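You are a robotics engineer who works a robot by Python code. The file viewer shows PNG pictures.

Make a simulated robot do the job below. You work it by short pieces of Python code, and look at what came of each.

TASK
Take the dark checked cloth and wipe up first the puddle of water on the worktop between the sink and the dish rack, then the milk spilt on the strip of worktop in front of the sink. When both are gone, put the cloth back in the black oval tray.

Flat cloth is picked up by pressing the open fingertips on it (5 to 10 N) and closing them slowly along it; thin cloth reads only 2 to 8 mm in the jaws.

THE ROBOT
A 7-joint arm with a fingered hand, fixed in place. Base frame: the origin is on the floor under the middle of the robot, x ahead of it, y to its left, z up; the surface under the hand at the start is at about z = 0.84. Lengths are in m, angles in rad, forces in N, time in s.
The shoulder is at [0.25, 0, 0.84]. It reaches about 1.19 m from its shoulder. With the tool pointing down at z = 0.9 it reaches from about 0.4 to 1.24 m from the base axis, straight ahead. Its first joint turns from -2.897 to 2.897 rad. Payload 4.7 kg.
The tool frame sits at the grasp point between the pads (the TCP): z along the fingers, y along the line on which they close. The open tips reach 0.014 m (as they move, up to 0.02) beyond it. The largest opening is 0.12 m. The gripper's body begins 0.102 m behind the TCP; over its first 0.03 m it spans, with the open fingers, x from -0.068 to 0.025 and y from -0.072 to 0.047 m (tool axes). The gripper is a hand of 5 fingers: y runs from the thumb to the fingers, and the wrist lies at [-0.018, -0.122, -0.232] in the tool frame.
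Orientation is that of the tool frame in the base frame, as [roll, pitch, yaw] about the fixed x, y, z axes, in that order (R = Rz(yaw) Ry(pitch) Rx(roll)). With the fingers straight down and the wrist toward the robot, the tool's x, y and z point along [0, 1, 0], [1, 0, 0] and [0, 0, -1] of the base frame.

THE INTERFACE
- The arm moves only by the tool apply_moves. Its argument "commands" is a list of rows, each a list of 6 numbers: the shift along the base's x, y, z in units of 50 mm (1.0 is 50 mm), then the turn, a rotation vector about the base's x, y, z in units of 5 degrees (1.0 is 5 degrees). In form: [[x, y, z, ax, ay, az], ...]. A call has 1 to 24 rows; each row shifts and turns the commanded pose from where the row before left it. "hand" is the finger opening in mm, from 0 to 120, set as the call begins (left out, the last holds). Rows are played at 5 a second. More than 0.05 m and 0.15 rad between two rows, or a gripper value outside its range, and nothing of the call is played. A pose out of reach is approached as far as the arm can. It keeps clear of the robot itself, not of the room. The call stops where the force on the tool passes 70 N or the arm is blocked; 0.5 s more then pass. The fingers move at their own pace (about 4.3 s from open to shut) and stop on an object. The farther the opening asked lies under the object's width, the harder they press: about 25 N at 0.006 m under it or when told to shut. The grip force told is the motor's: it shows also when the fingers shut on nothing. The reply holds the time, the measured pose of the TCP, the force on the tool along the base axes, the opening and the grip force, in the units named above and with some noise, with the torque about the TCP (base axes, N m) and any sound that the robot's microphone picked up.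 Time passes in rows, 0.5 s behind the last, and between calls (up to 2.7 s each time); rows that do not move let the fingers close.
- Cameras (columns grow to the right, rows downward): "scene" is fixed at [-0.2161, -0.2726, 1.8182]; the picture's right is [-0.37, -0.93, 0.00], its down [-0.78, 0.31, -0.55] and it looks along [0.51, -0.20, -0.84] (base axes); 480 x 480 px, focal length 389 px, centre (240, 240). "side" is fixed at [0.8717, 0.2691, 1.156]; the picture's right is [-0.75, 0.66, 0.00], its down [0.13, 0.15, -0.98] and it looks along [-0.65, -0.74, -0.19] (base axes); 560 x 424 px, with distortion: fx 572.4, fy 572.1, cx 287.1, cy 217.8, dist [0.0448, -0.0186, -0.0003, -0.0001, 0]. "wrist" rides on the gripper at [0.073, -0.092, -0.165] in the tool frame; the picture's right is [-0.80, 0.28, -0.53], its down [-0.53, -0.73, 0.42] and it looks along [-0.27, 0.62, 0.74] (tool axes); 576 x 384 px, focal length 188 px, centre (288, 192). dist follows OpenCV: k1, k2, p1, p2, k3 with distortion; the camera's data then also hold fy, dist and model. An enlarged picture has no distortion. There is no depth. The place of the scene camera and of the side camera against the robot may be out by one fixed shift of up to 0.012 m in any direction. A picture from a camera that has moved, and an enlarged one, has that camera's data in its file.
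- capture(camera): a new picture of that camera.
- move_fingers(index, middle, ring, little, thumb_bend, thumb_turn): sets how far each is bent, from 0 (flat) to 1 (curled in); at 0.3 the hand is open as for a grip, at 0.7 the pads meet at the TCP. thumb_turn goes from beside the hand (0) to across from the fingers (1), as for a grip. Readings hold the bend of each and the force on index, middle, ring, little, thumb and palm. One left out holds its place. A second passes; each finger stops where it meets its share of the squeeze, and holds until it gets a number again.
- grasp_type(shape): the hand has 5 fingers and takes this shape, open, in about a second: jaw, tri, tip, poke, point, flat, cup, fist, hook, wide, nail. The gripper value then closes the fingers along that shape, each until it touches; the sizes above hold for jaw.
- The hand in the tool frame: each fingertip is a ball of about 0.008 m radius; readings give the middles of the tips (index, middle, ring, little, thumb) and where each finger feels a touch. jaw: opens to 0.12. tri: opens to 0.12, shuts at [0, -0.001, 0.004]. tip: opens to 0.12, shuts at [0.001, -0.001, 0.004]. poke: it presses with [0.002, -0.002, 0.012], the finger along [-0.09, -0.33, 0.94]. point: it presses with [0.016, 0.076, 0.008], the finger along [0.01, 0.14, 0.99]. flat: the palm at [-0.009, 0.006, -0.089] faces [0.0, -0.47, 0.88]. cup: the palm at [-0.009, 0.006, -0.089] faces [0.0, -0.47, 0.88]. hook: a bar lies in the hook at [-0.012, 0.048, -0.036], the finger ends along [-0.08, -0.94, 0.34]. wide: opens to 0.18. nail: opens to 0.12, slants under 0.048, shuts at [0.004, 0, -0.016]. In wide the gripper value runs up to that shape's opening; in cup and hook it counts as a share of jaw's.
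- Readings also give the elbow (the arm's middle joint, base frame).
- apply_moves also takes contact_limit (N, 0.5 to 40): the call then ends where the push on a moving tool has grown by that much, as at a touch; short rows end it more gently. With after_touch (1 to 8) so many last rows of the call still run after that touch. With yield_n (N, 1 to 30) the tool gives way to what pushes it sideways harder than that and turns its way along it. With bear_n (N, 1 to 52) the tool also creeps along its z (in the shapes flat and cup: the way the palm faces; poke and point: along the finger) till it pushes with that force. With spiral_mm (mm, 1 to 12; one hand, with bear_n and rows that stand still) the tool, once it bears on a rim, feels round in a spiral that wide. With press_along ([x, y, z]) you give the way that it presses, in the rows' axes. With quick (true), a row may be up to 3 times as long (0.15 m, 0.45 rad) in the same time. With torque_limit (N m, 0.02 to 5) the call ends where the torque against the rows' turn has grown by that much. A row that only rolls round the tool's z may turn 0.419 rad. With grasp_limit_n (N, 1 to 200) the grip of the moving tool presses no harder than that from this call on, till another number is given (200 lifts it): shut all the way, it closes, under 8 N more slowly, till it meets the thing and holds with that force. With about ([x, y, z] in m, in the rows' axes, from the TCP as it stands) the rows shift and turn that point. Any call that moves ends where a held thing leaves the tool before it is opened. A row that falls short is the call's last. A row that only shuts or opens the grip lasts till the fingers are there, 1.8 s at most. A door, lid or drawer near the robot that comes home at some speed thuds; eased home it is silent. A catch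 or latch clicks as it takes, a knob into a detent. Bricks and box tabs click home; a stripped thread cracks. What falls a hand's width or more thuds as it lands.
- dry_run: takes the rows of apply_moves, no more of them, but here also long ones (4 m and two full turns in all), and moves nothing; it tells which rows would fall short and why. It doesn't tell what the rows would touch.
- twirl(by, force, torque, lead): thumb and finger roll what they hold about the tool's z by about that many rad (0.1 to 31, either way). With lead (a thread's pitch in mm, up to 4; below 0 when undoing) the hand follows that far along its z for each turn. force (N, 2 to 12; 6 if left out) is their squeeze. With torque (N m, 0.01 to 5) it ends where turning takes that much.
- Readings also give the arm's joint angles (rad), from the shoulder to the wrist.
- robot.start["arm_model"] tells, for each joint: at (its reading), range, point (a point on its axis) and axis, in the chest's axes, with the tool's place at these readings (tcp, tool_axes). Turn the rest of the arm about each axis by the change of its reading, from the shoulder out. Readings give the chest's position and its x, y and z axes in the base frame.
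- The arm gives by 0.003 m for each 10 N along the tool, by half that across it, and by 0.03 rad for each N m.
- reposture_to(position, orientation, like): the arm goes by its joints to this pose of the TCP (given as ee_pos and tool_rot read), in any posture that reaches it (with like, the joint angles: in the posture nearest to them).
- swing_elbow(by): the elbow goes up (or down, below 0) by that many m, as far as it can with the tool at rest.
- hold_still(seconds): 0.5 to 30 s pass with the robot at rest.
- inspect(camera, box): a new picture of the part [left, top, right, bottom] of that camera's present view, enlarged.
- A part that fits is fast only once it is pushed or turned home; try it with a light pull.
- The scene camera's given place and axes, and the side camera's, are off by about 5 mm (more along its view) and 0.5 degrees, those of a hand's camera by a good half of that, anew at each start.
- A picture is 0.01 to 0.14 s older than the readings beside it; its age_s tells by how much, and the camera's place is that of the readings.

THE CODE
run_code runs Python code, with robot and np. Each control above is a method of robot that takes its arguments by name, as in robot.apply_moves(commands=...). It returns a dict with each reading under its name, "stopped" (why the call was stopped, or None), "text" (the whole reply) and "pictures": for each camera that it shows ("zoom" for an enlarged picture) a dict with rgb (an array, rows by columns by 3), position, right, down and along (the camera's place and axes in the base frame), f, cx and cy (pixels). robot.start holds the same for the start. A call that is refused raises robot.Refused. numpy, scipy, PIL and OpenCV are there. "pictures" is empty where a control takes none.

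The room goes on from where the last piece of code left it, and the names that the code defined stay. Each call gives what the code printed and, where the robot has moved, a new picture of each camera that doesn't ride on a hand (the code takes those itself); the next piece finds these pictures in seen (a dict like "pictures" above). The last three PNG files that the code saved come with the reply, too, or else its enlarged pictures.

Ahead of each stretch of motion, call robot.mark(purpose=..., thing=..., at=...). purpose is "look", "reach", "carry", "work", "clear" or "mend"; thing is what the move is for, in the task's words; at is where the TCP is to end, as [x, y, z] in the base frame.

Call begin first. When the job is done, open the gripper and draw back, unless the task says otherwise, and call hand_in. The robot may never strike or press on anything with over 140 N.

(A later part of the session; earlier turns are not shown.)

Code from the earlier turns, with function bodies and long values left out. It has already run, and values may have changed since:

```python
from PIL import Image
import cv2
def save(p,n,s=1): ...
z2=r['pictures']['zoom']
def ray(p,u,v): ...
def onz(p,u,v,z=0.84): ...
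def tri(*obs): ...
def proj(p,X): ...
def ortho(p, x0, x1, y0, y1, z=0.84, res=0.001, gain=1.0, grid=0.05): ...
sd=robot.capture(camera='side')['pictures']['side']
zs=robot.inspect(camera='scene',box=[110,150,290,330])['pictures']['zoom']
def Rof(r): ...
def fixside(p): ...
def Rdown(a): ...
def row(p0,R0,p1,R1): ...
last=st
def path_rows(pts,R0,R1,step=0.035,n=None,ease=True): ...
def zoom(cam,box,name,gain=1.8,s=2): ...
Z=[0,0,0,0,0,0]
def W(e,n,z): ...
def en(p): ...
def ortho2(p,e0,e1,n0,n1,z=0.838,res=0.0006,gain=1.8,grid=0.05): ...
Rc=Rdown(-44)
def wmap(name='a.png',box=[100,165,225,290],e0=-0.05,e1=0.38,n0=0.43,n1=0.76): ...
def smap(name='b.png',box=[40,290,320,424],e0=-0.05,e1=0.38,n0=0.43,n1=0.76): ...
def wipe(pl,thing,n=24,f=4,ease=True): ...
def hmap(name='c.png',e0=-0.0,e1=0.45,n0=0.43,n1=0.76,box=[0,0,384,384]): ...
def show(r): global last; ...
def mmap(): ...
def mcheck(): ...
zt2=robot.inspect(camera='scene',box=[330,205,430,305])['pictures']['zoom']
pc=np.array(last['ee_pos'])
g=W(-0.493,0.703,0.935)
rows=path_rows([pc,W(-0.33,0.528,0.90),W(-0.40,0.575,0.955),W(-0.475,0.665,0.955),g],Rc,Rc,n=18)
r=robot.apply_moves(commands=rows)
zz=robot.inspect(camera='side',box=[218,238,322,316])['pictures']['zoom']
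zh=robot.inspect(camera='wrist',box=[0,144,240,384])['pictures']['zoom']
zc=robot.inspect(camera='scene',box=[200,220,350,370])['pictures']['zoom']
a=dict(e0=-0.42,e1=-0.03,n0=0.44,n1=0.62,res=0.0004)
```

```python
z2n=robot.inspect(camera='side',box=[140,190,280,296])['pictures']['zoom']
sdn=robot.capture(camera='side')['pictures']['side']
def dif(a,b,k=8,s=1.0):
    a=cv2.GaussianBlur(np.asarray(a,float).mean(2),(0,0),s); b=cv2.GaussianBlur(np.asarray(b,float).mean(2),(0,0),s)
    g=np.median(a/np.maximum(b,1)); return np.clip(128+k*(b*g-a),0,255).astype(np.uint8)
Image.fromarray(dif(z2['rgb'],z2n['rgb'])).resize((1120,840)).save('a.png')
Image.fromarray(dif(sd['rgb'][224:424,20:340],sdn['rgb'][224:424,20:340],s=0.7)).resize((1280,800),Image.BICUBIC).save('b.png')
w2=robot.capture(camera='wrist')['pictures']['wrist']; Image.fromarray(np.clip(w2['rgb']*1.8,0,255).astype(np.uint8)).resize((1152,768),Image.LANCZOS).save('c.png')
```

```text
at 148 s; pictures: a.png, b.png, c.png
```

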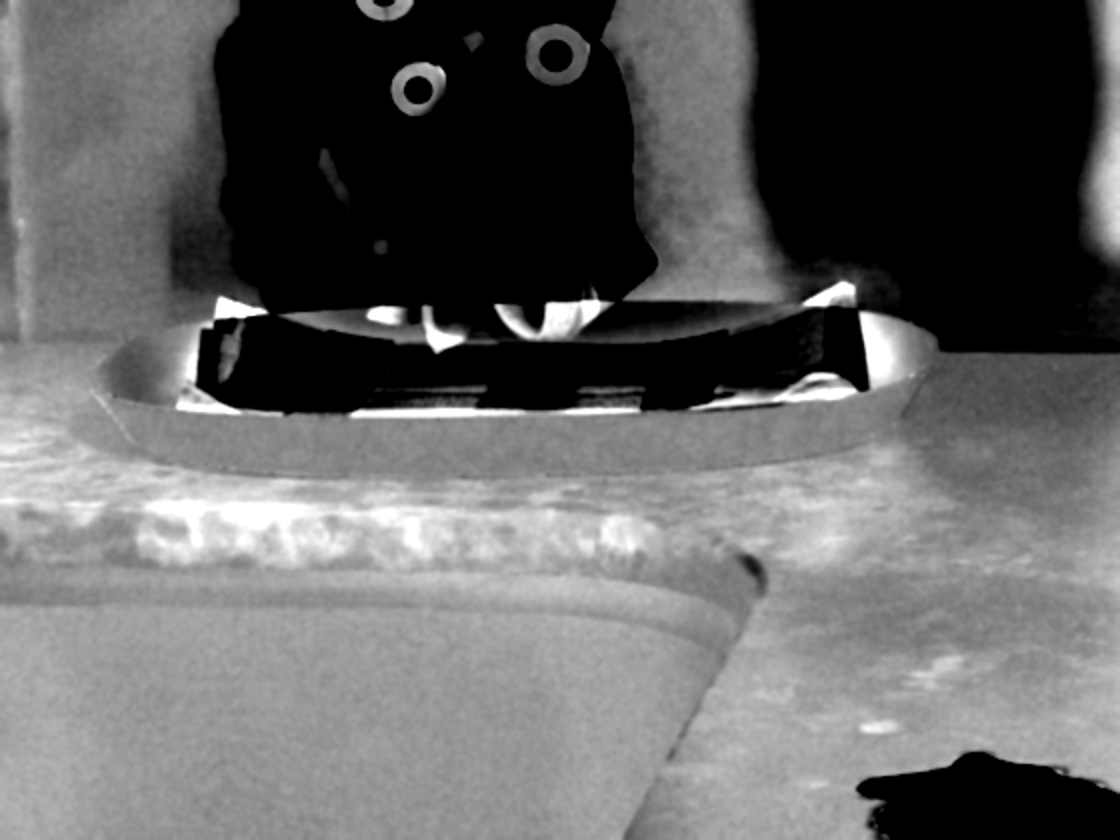

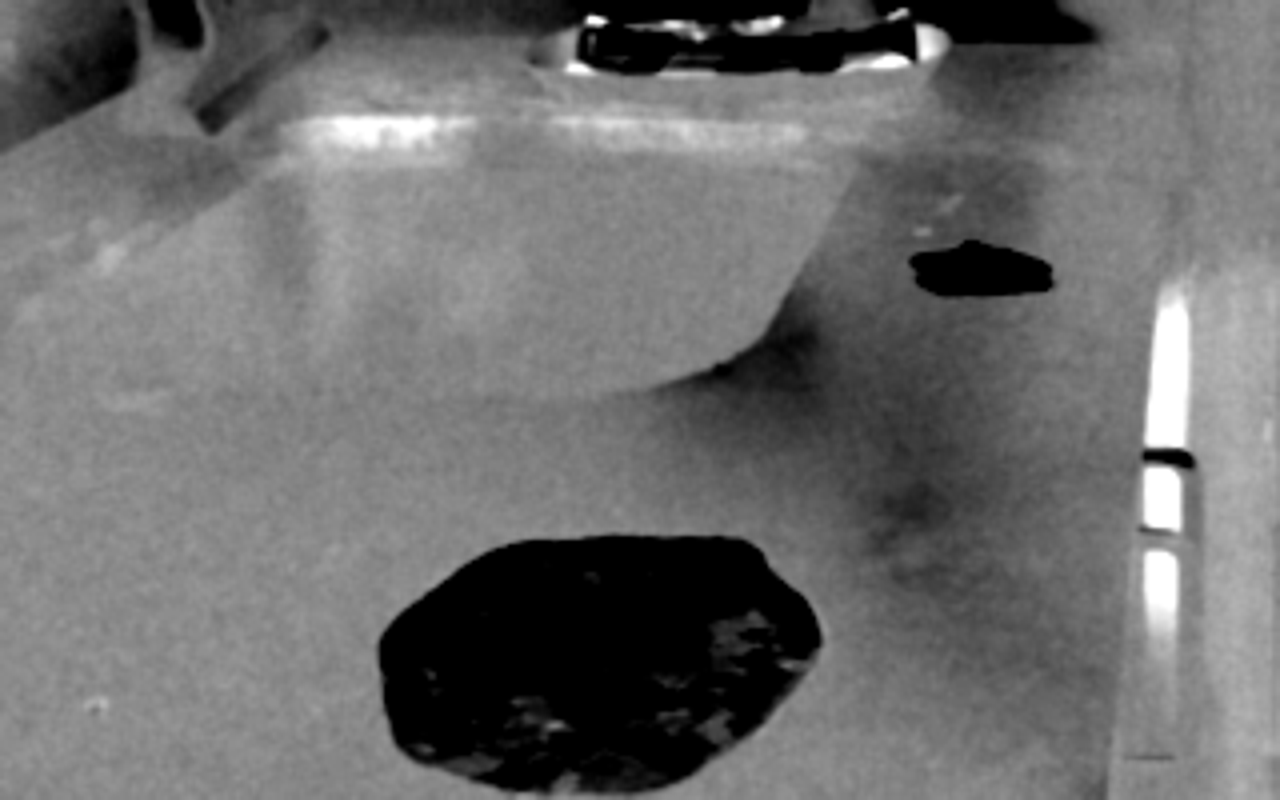

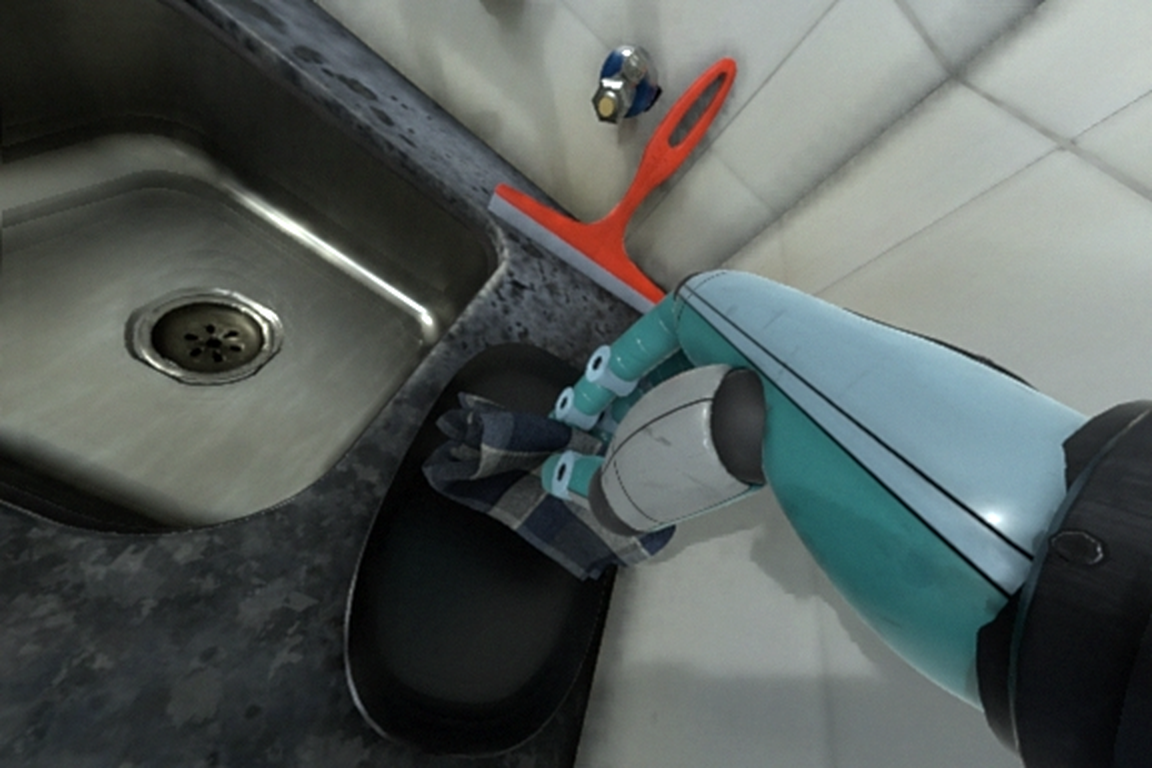

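```python
zsn=robot.inspect(camera='scene',box=[110,150,290,330])['pictures']['zoom']
a=dict(e0=-0.32,e1=-0.08,n0=0.44,n1=0.62,res=0.0004,grid=0,gain=1.0)
A=ortho2(zs,**a).astype(float).mean(2);B=ortho2(zsn,**a).astype(float).mean(2)
A2=ortho2(fixside(z2),z=0.835,**a).astype(float).mean(2);B2=ortho2(fixside(z2n),z=0.835,**a).astype(float).mean(2)
def dd(A,B):
    m=(A>10)&(A<80)&(B<80); g=np.median(A[m]/np.maximum(B[m],1)); D=cv2.GaussianBlur(B*g-A,(0,0),3); print('gain',g,'stone',np.median(A[m]),'milk',A[225,175]); return B*g,D
Bg,D=dd(A,B);B2g,D2=dd(A2,B2)
u8=lambda x:np.clip(x,0,255).astype(np.uint8)
Image.fromarray(np.vstack([np.hstack([u8(A*3),u8(A2*2)]),np.hstack([u8(Bg*3),u8(B2g*2)]),np.hstack([u8(128+8*D),u8(128+8*D2)])])).save('a.png')
print(D[150:230,400:480].max(),D2[130:230,400:480].max(),D2[120:180,290:330].max())
```

```text
gain 1.2820512820512822 stone 31.666666666666668 milk 119.33333333333333
gain 1.3650793650793651 stone 64.66666666666667 milk 153.33333333333334
4.504893982395317 6.314372998051146 10.381699741253069
at 148 s; pictures: a.png
```

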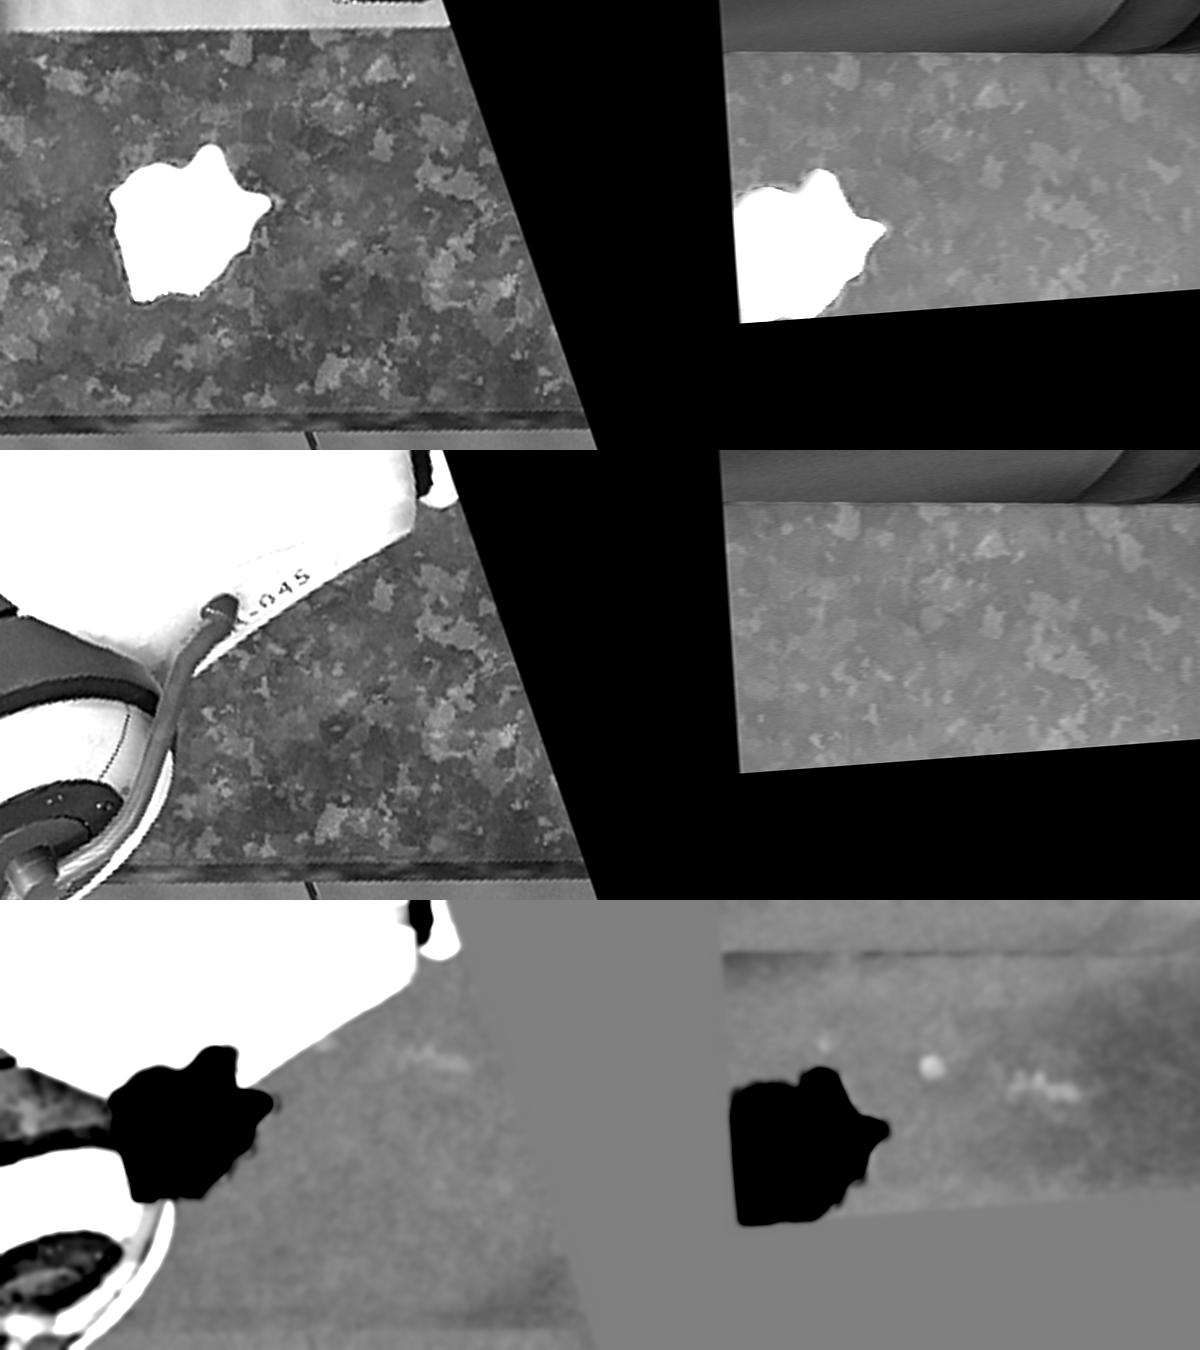

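```python
pc=np.array(last['ee_pos'])
robot.mark(purpose='carry',thing='dark checked cloth',at=[float(x) for x in W(-0.497,0.71,0.867)])
rows=path_rows([pc,W(-0.498,0.711,0.879)],Rc,Rc,n=10,ease=False)+[[0,0,-0.06,0,0,0]]*6
r=robot.apply_moves(commands=rows,contact_limit=3); show(r); print(en(r['ee_pos']))
w2=robot.capture(camera='wrist')['pictures']['wrist']; Image.fromarray(np.clip(w2['rgb']*1.8,0,255).astype(np.uint8)).resize((1152,768),Image.LANCZOS).save('a.png')
_=zoom('side',[140,170,270,268],'b.png')
```

```text
stopped stopped in row 16: the force on the tool changed by as much as was asked; the commanded pose now lies on the row's line, as far along as the tool got | t 151.4 | F [ 0.2 -0.4  1.6] | w 0.0003 24.8 | p [ 0.1513 -0.8536  0.8696]
[-0.4966  0.7106  0.8696]
at 151 s; pictures: scene, side, a.png, b.png
```

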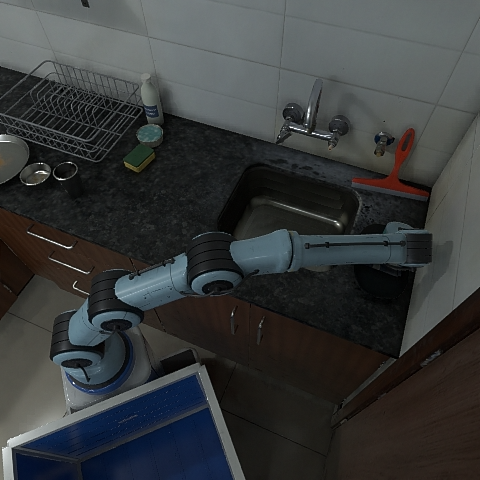

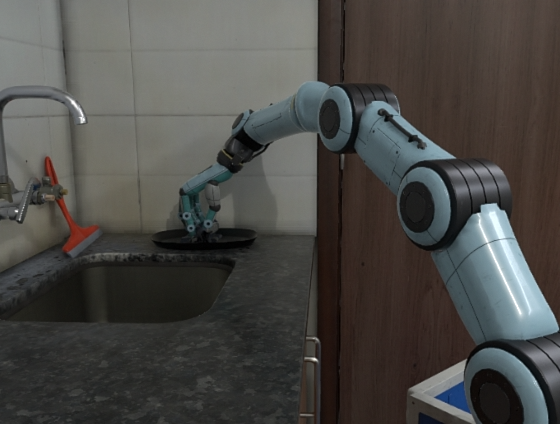

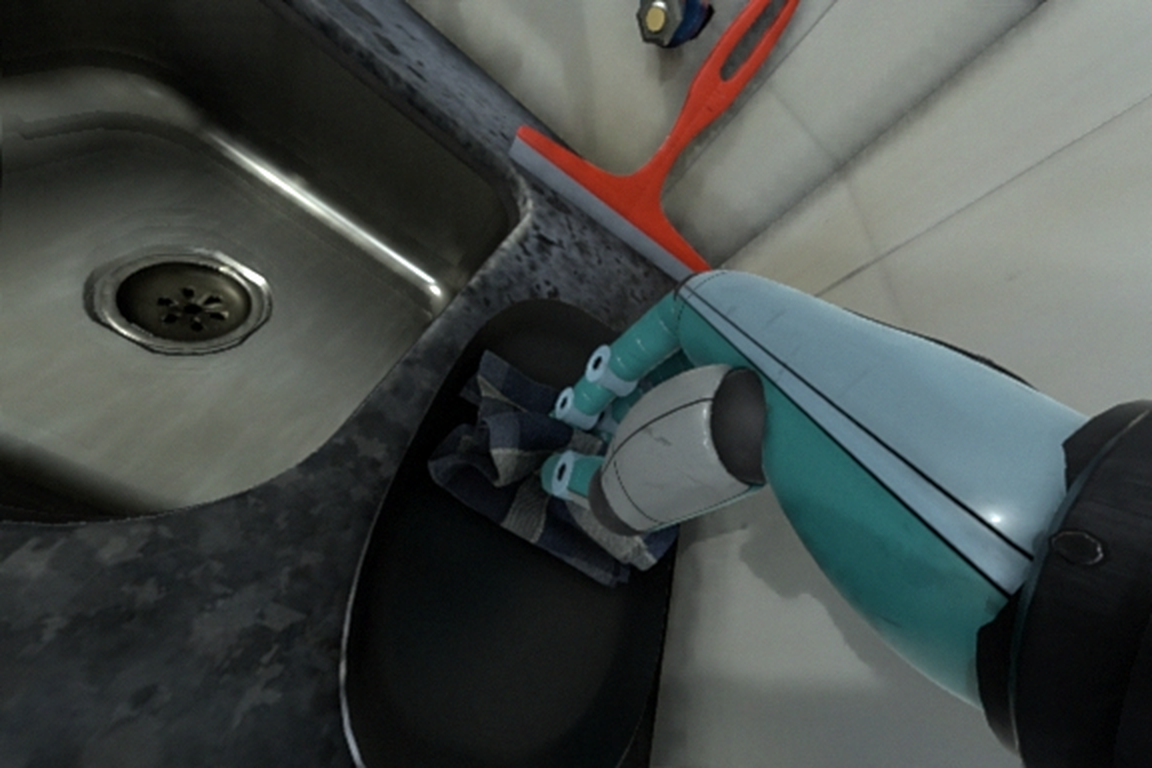

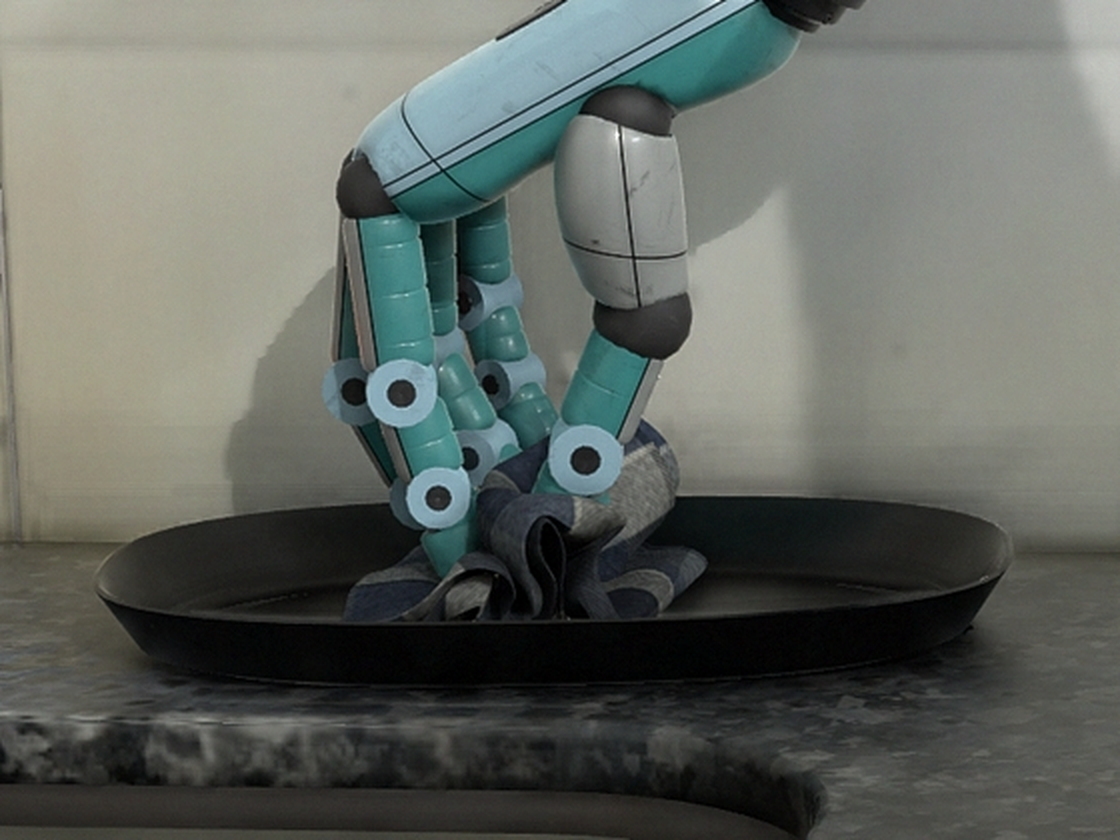

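```python
pc=np.array(last['ee_pos'])
g=pc+[0.004,0.004,0.07]
robot.mark(purpose='clear',thing='dark checked cloth',at=[float(x) for x in g])
r=robot.apply_moves(commands=[Z]*13+path_rows([pc,g],Rc,Rc,n=7),hand=90); show(r)
w2=robot.capture(camera='wrist')['pictures']['wrist']; Image.fromarray(np.clip(w2['rgb']*1.8,0,255).astype(np.uint8)).resize((1152,768),Image.LANCZOS).save('a.png')
_=zoom('side',[140,170,270,268],'b.png')
```

```text
stopped None | t 156.5 | F [-0.1 -0.8  0.6] | w 0.0916 0.0 | p [ 0.1542 -0.8518  0.9396]
at 156 s; pictures: scene, side, a.png, b.png
```

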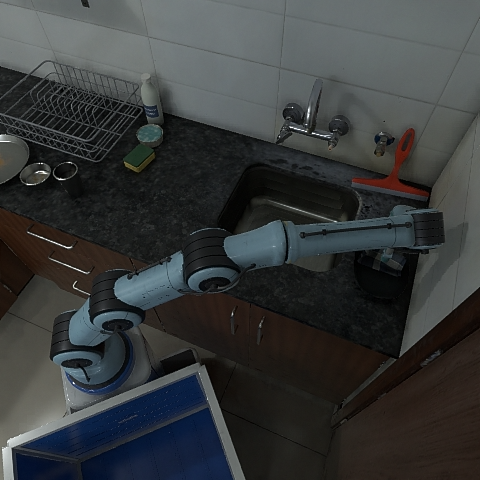

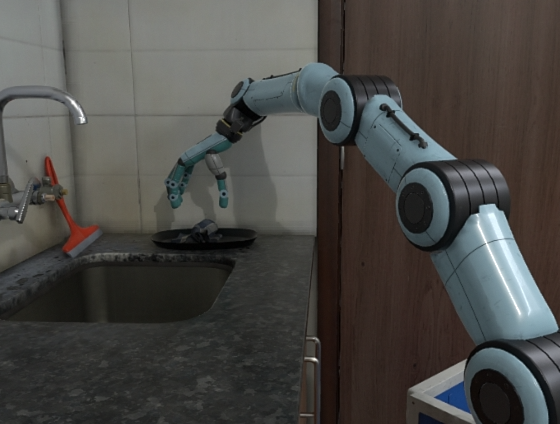

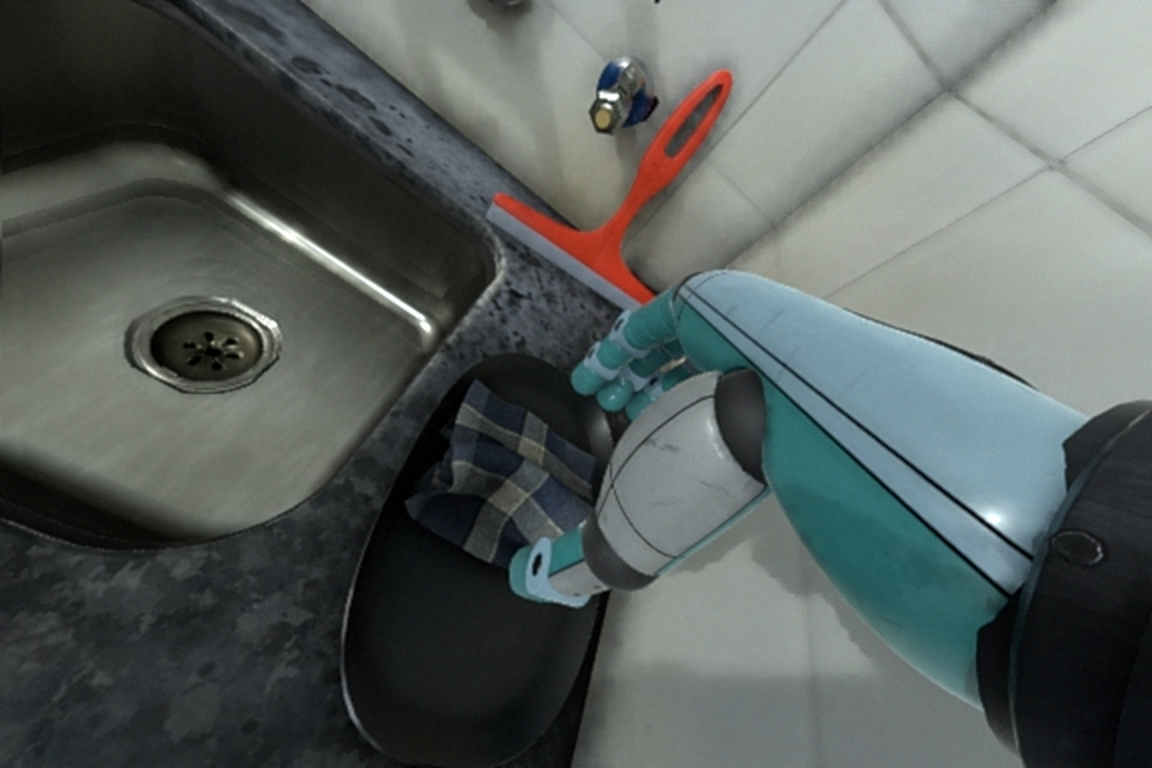

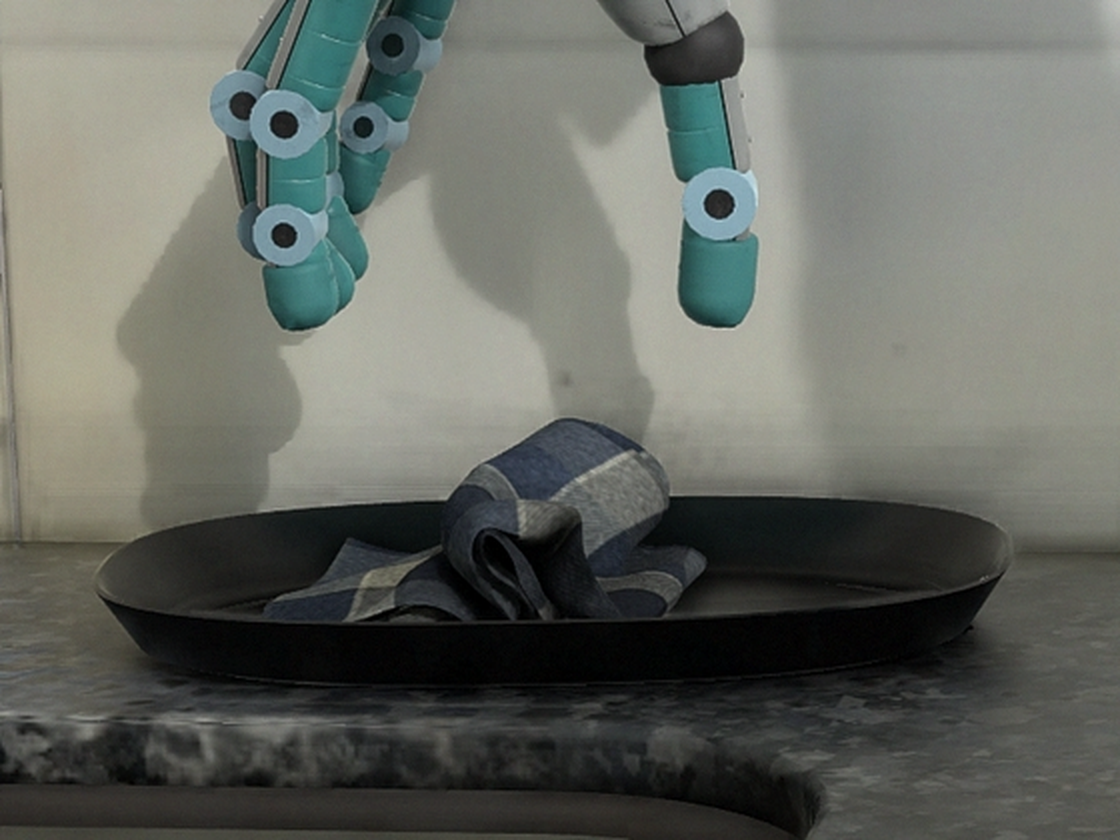

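```python
pc=np.array(last['ee_pos'])
g=W(-0.27,0.63,1.08)
robot.mark(purpose='clear',thing='dark checked cloth',at=[float(x) for x in g])
r=robot.apply_moves(commands=path_rows([pc,W(-0.45,0.70,1.01),g],Rc,Rc,n=10),hand=120); show(r)
_=zoom('scene',[330,205,430,305],'a.png',gain=2.2)
_=zoom('scene',[90,150,330,390],'b.png',gain=1.8)
w2=robot.capture(camera='wrist')['pictures']['wrist']; Image.fromarray(np.clip(w2['rgb']*1.6,0,255).astype(np.uint8)).resize((1152,768),Image.LANCZOS).save('c.png')
```

```text
stopped None | t 158.9 | F [-1.3  0.6  0.1] | w 0.1137 0.0 | p [ 0.2545 -0.6343  1.0802]
at 162 s; pictures: scene, side, a.png, b.png, c.png
```

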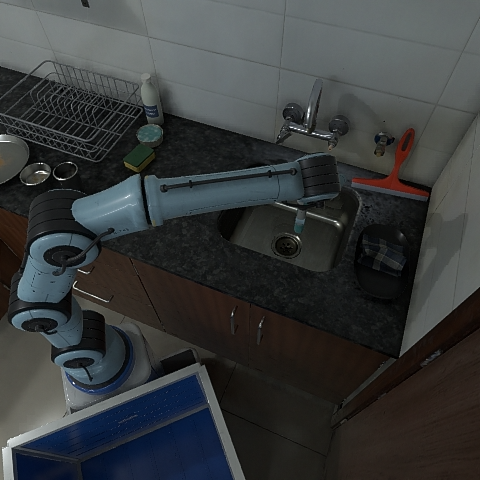

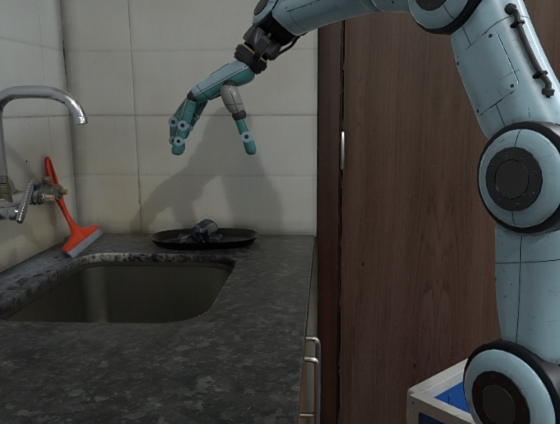

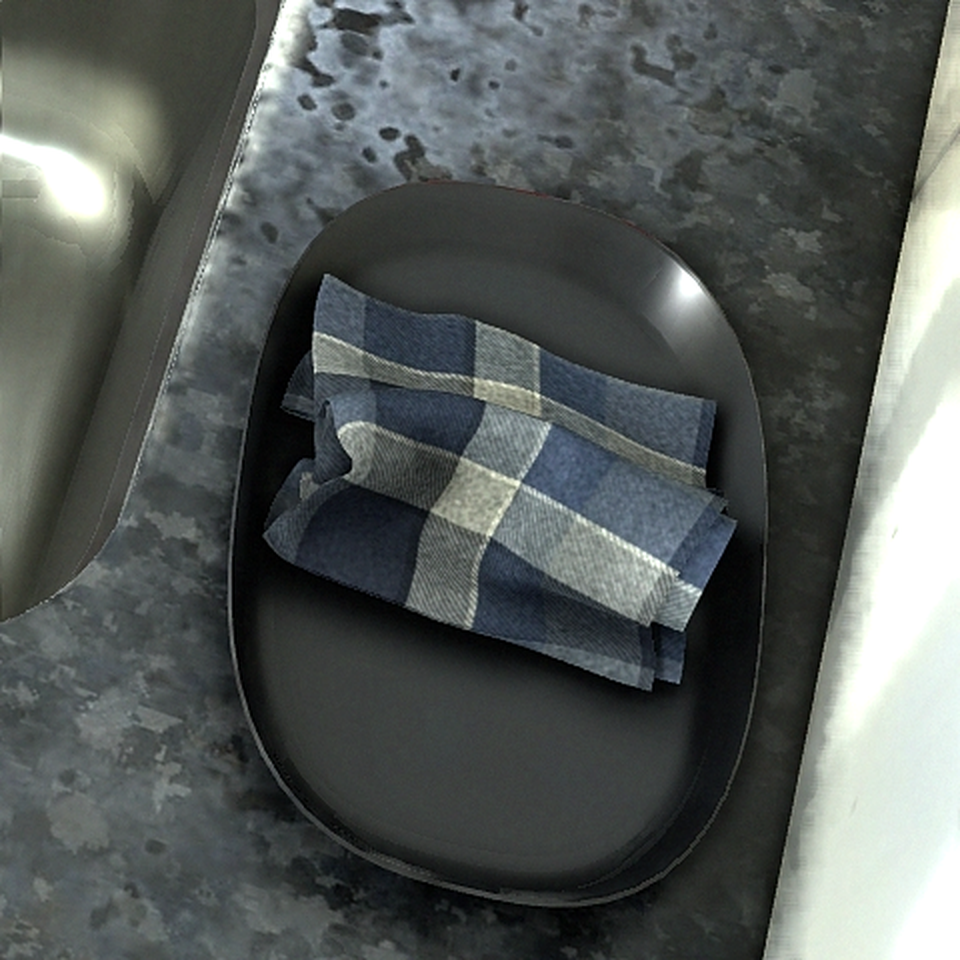

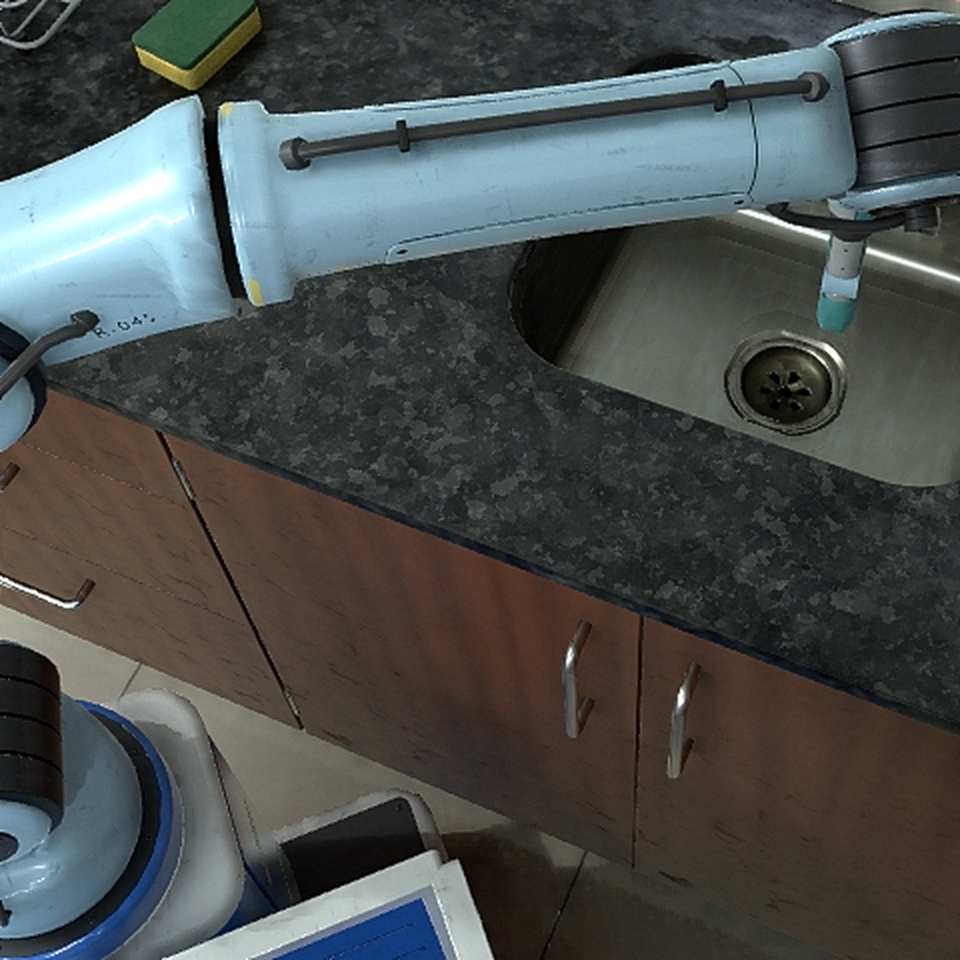

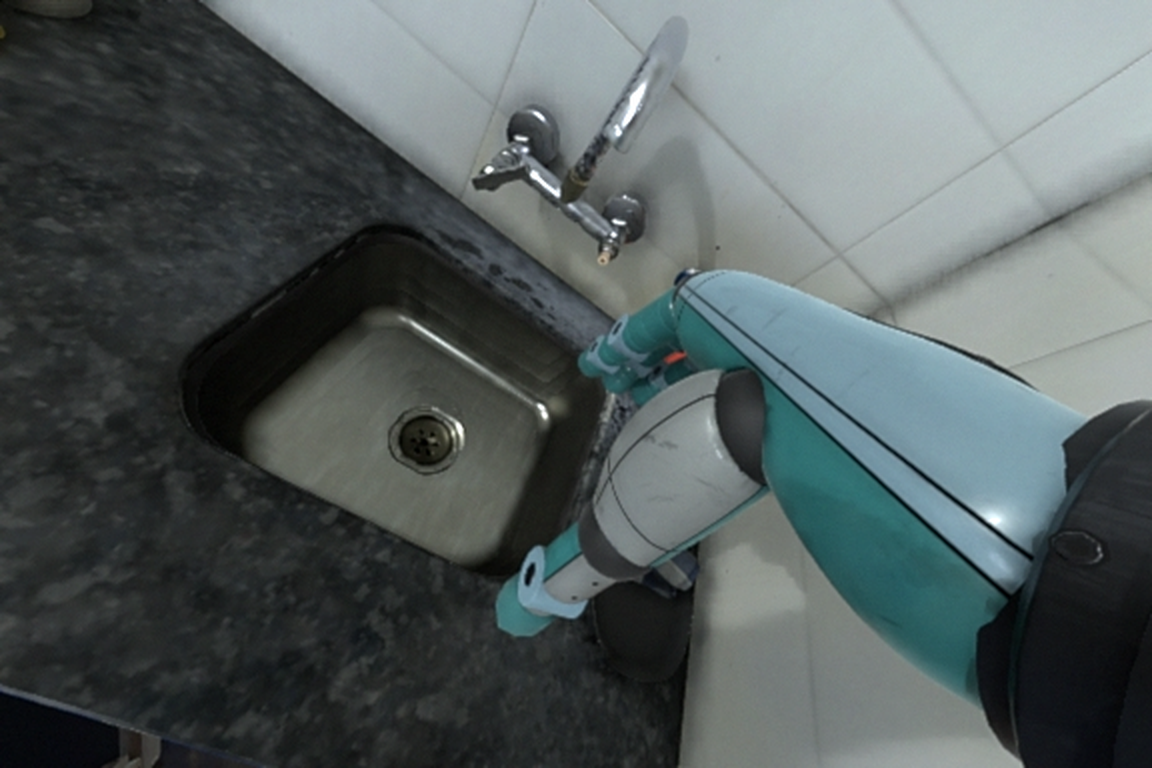

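Request:
hand_in()

```text
Handed in.
```

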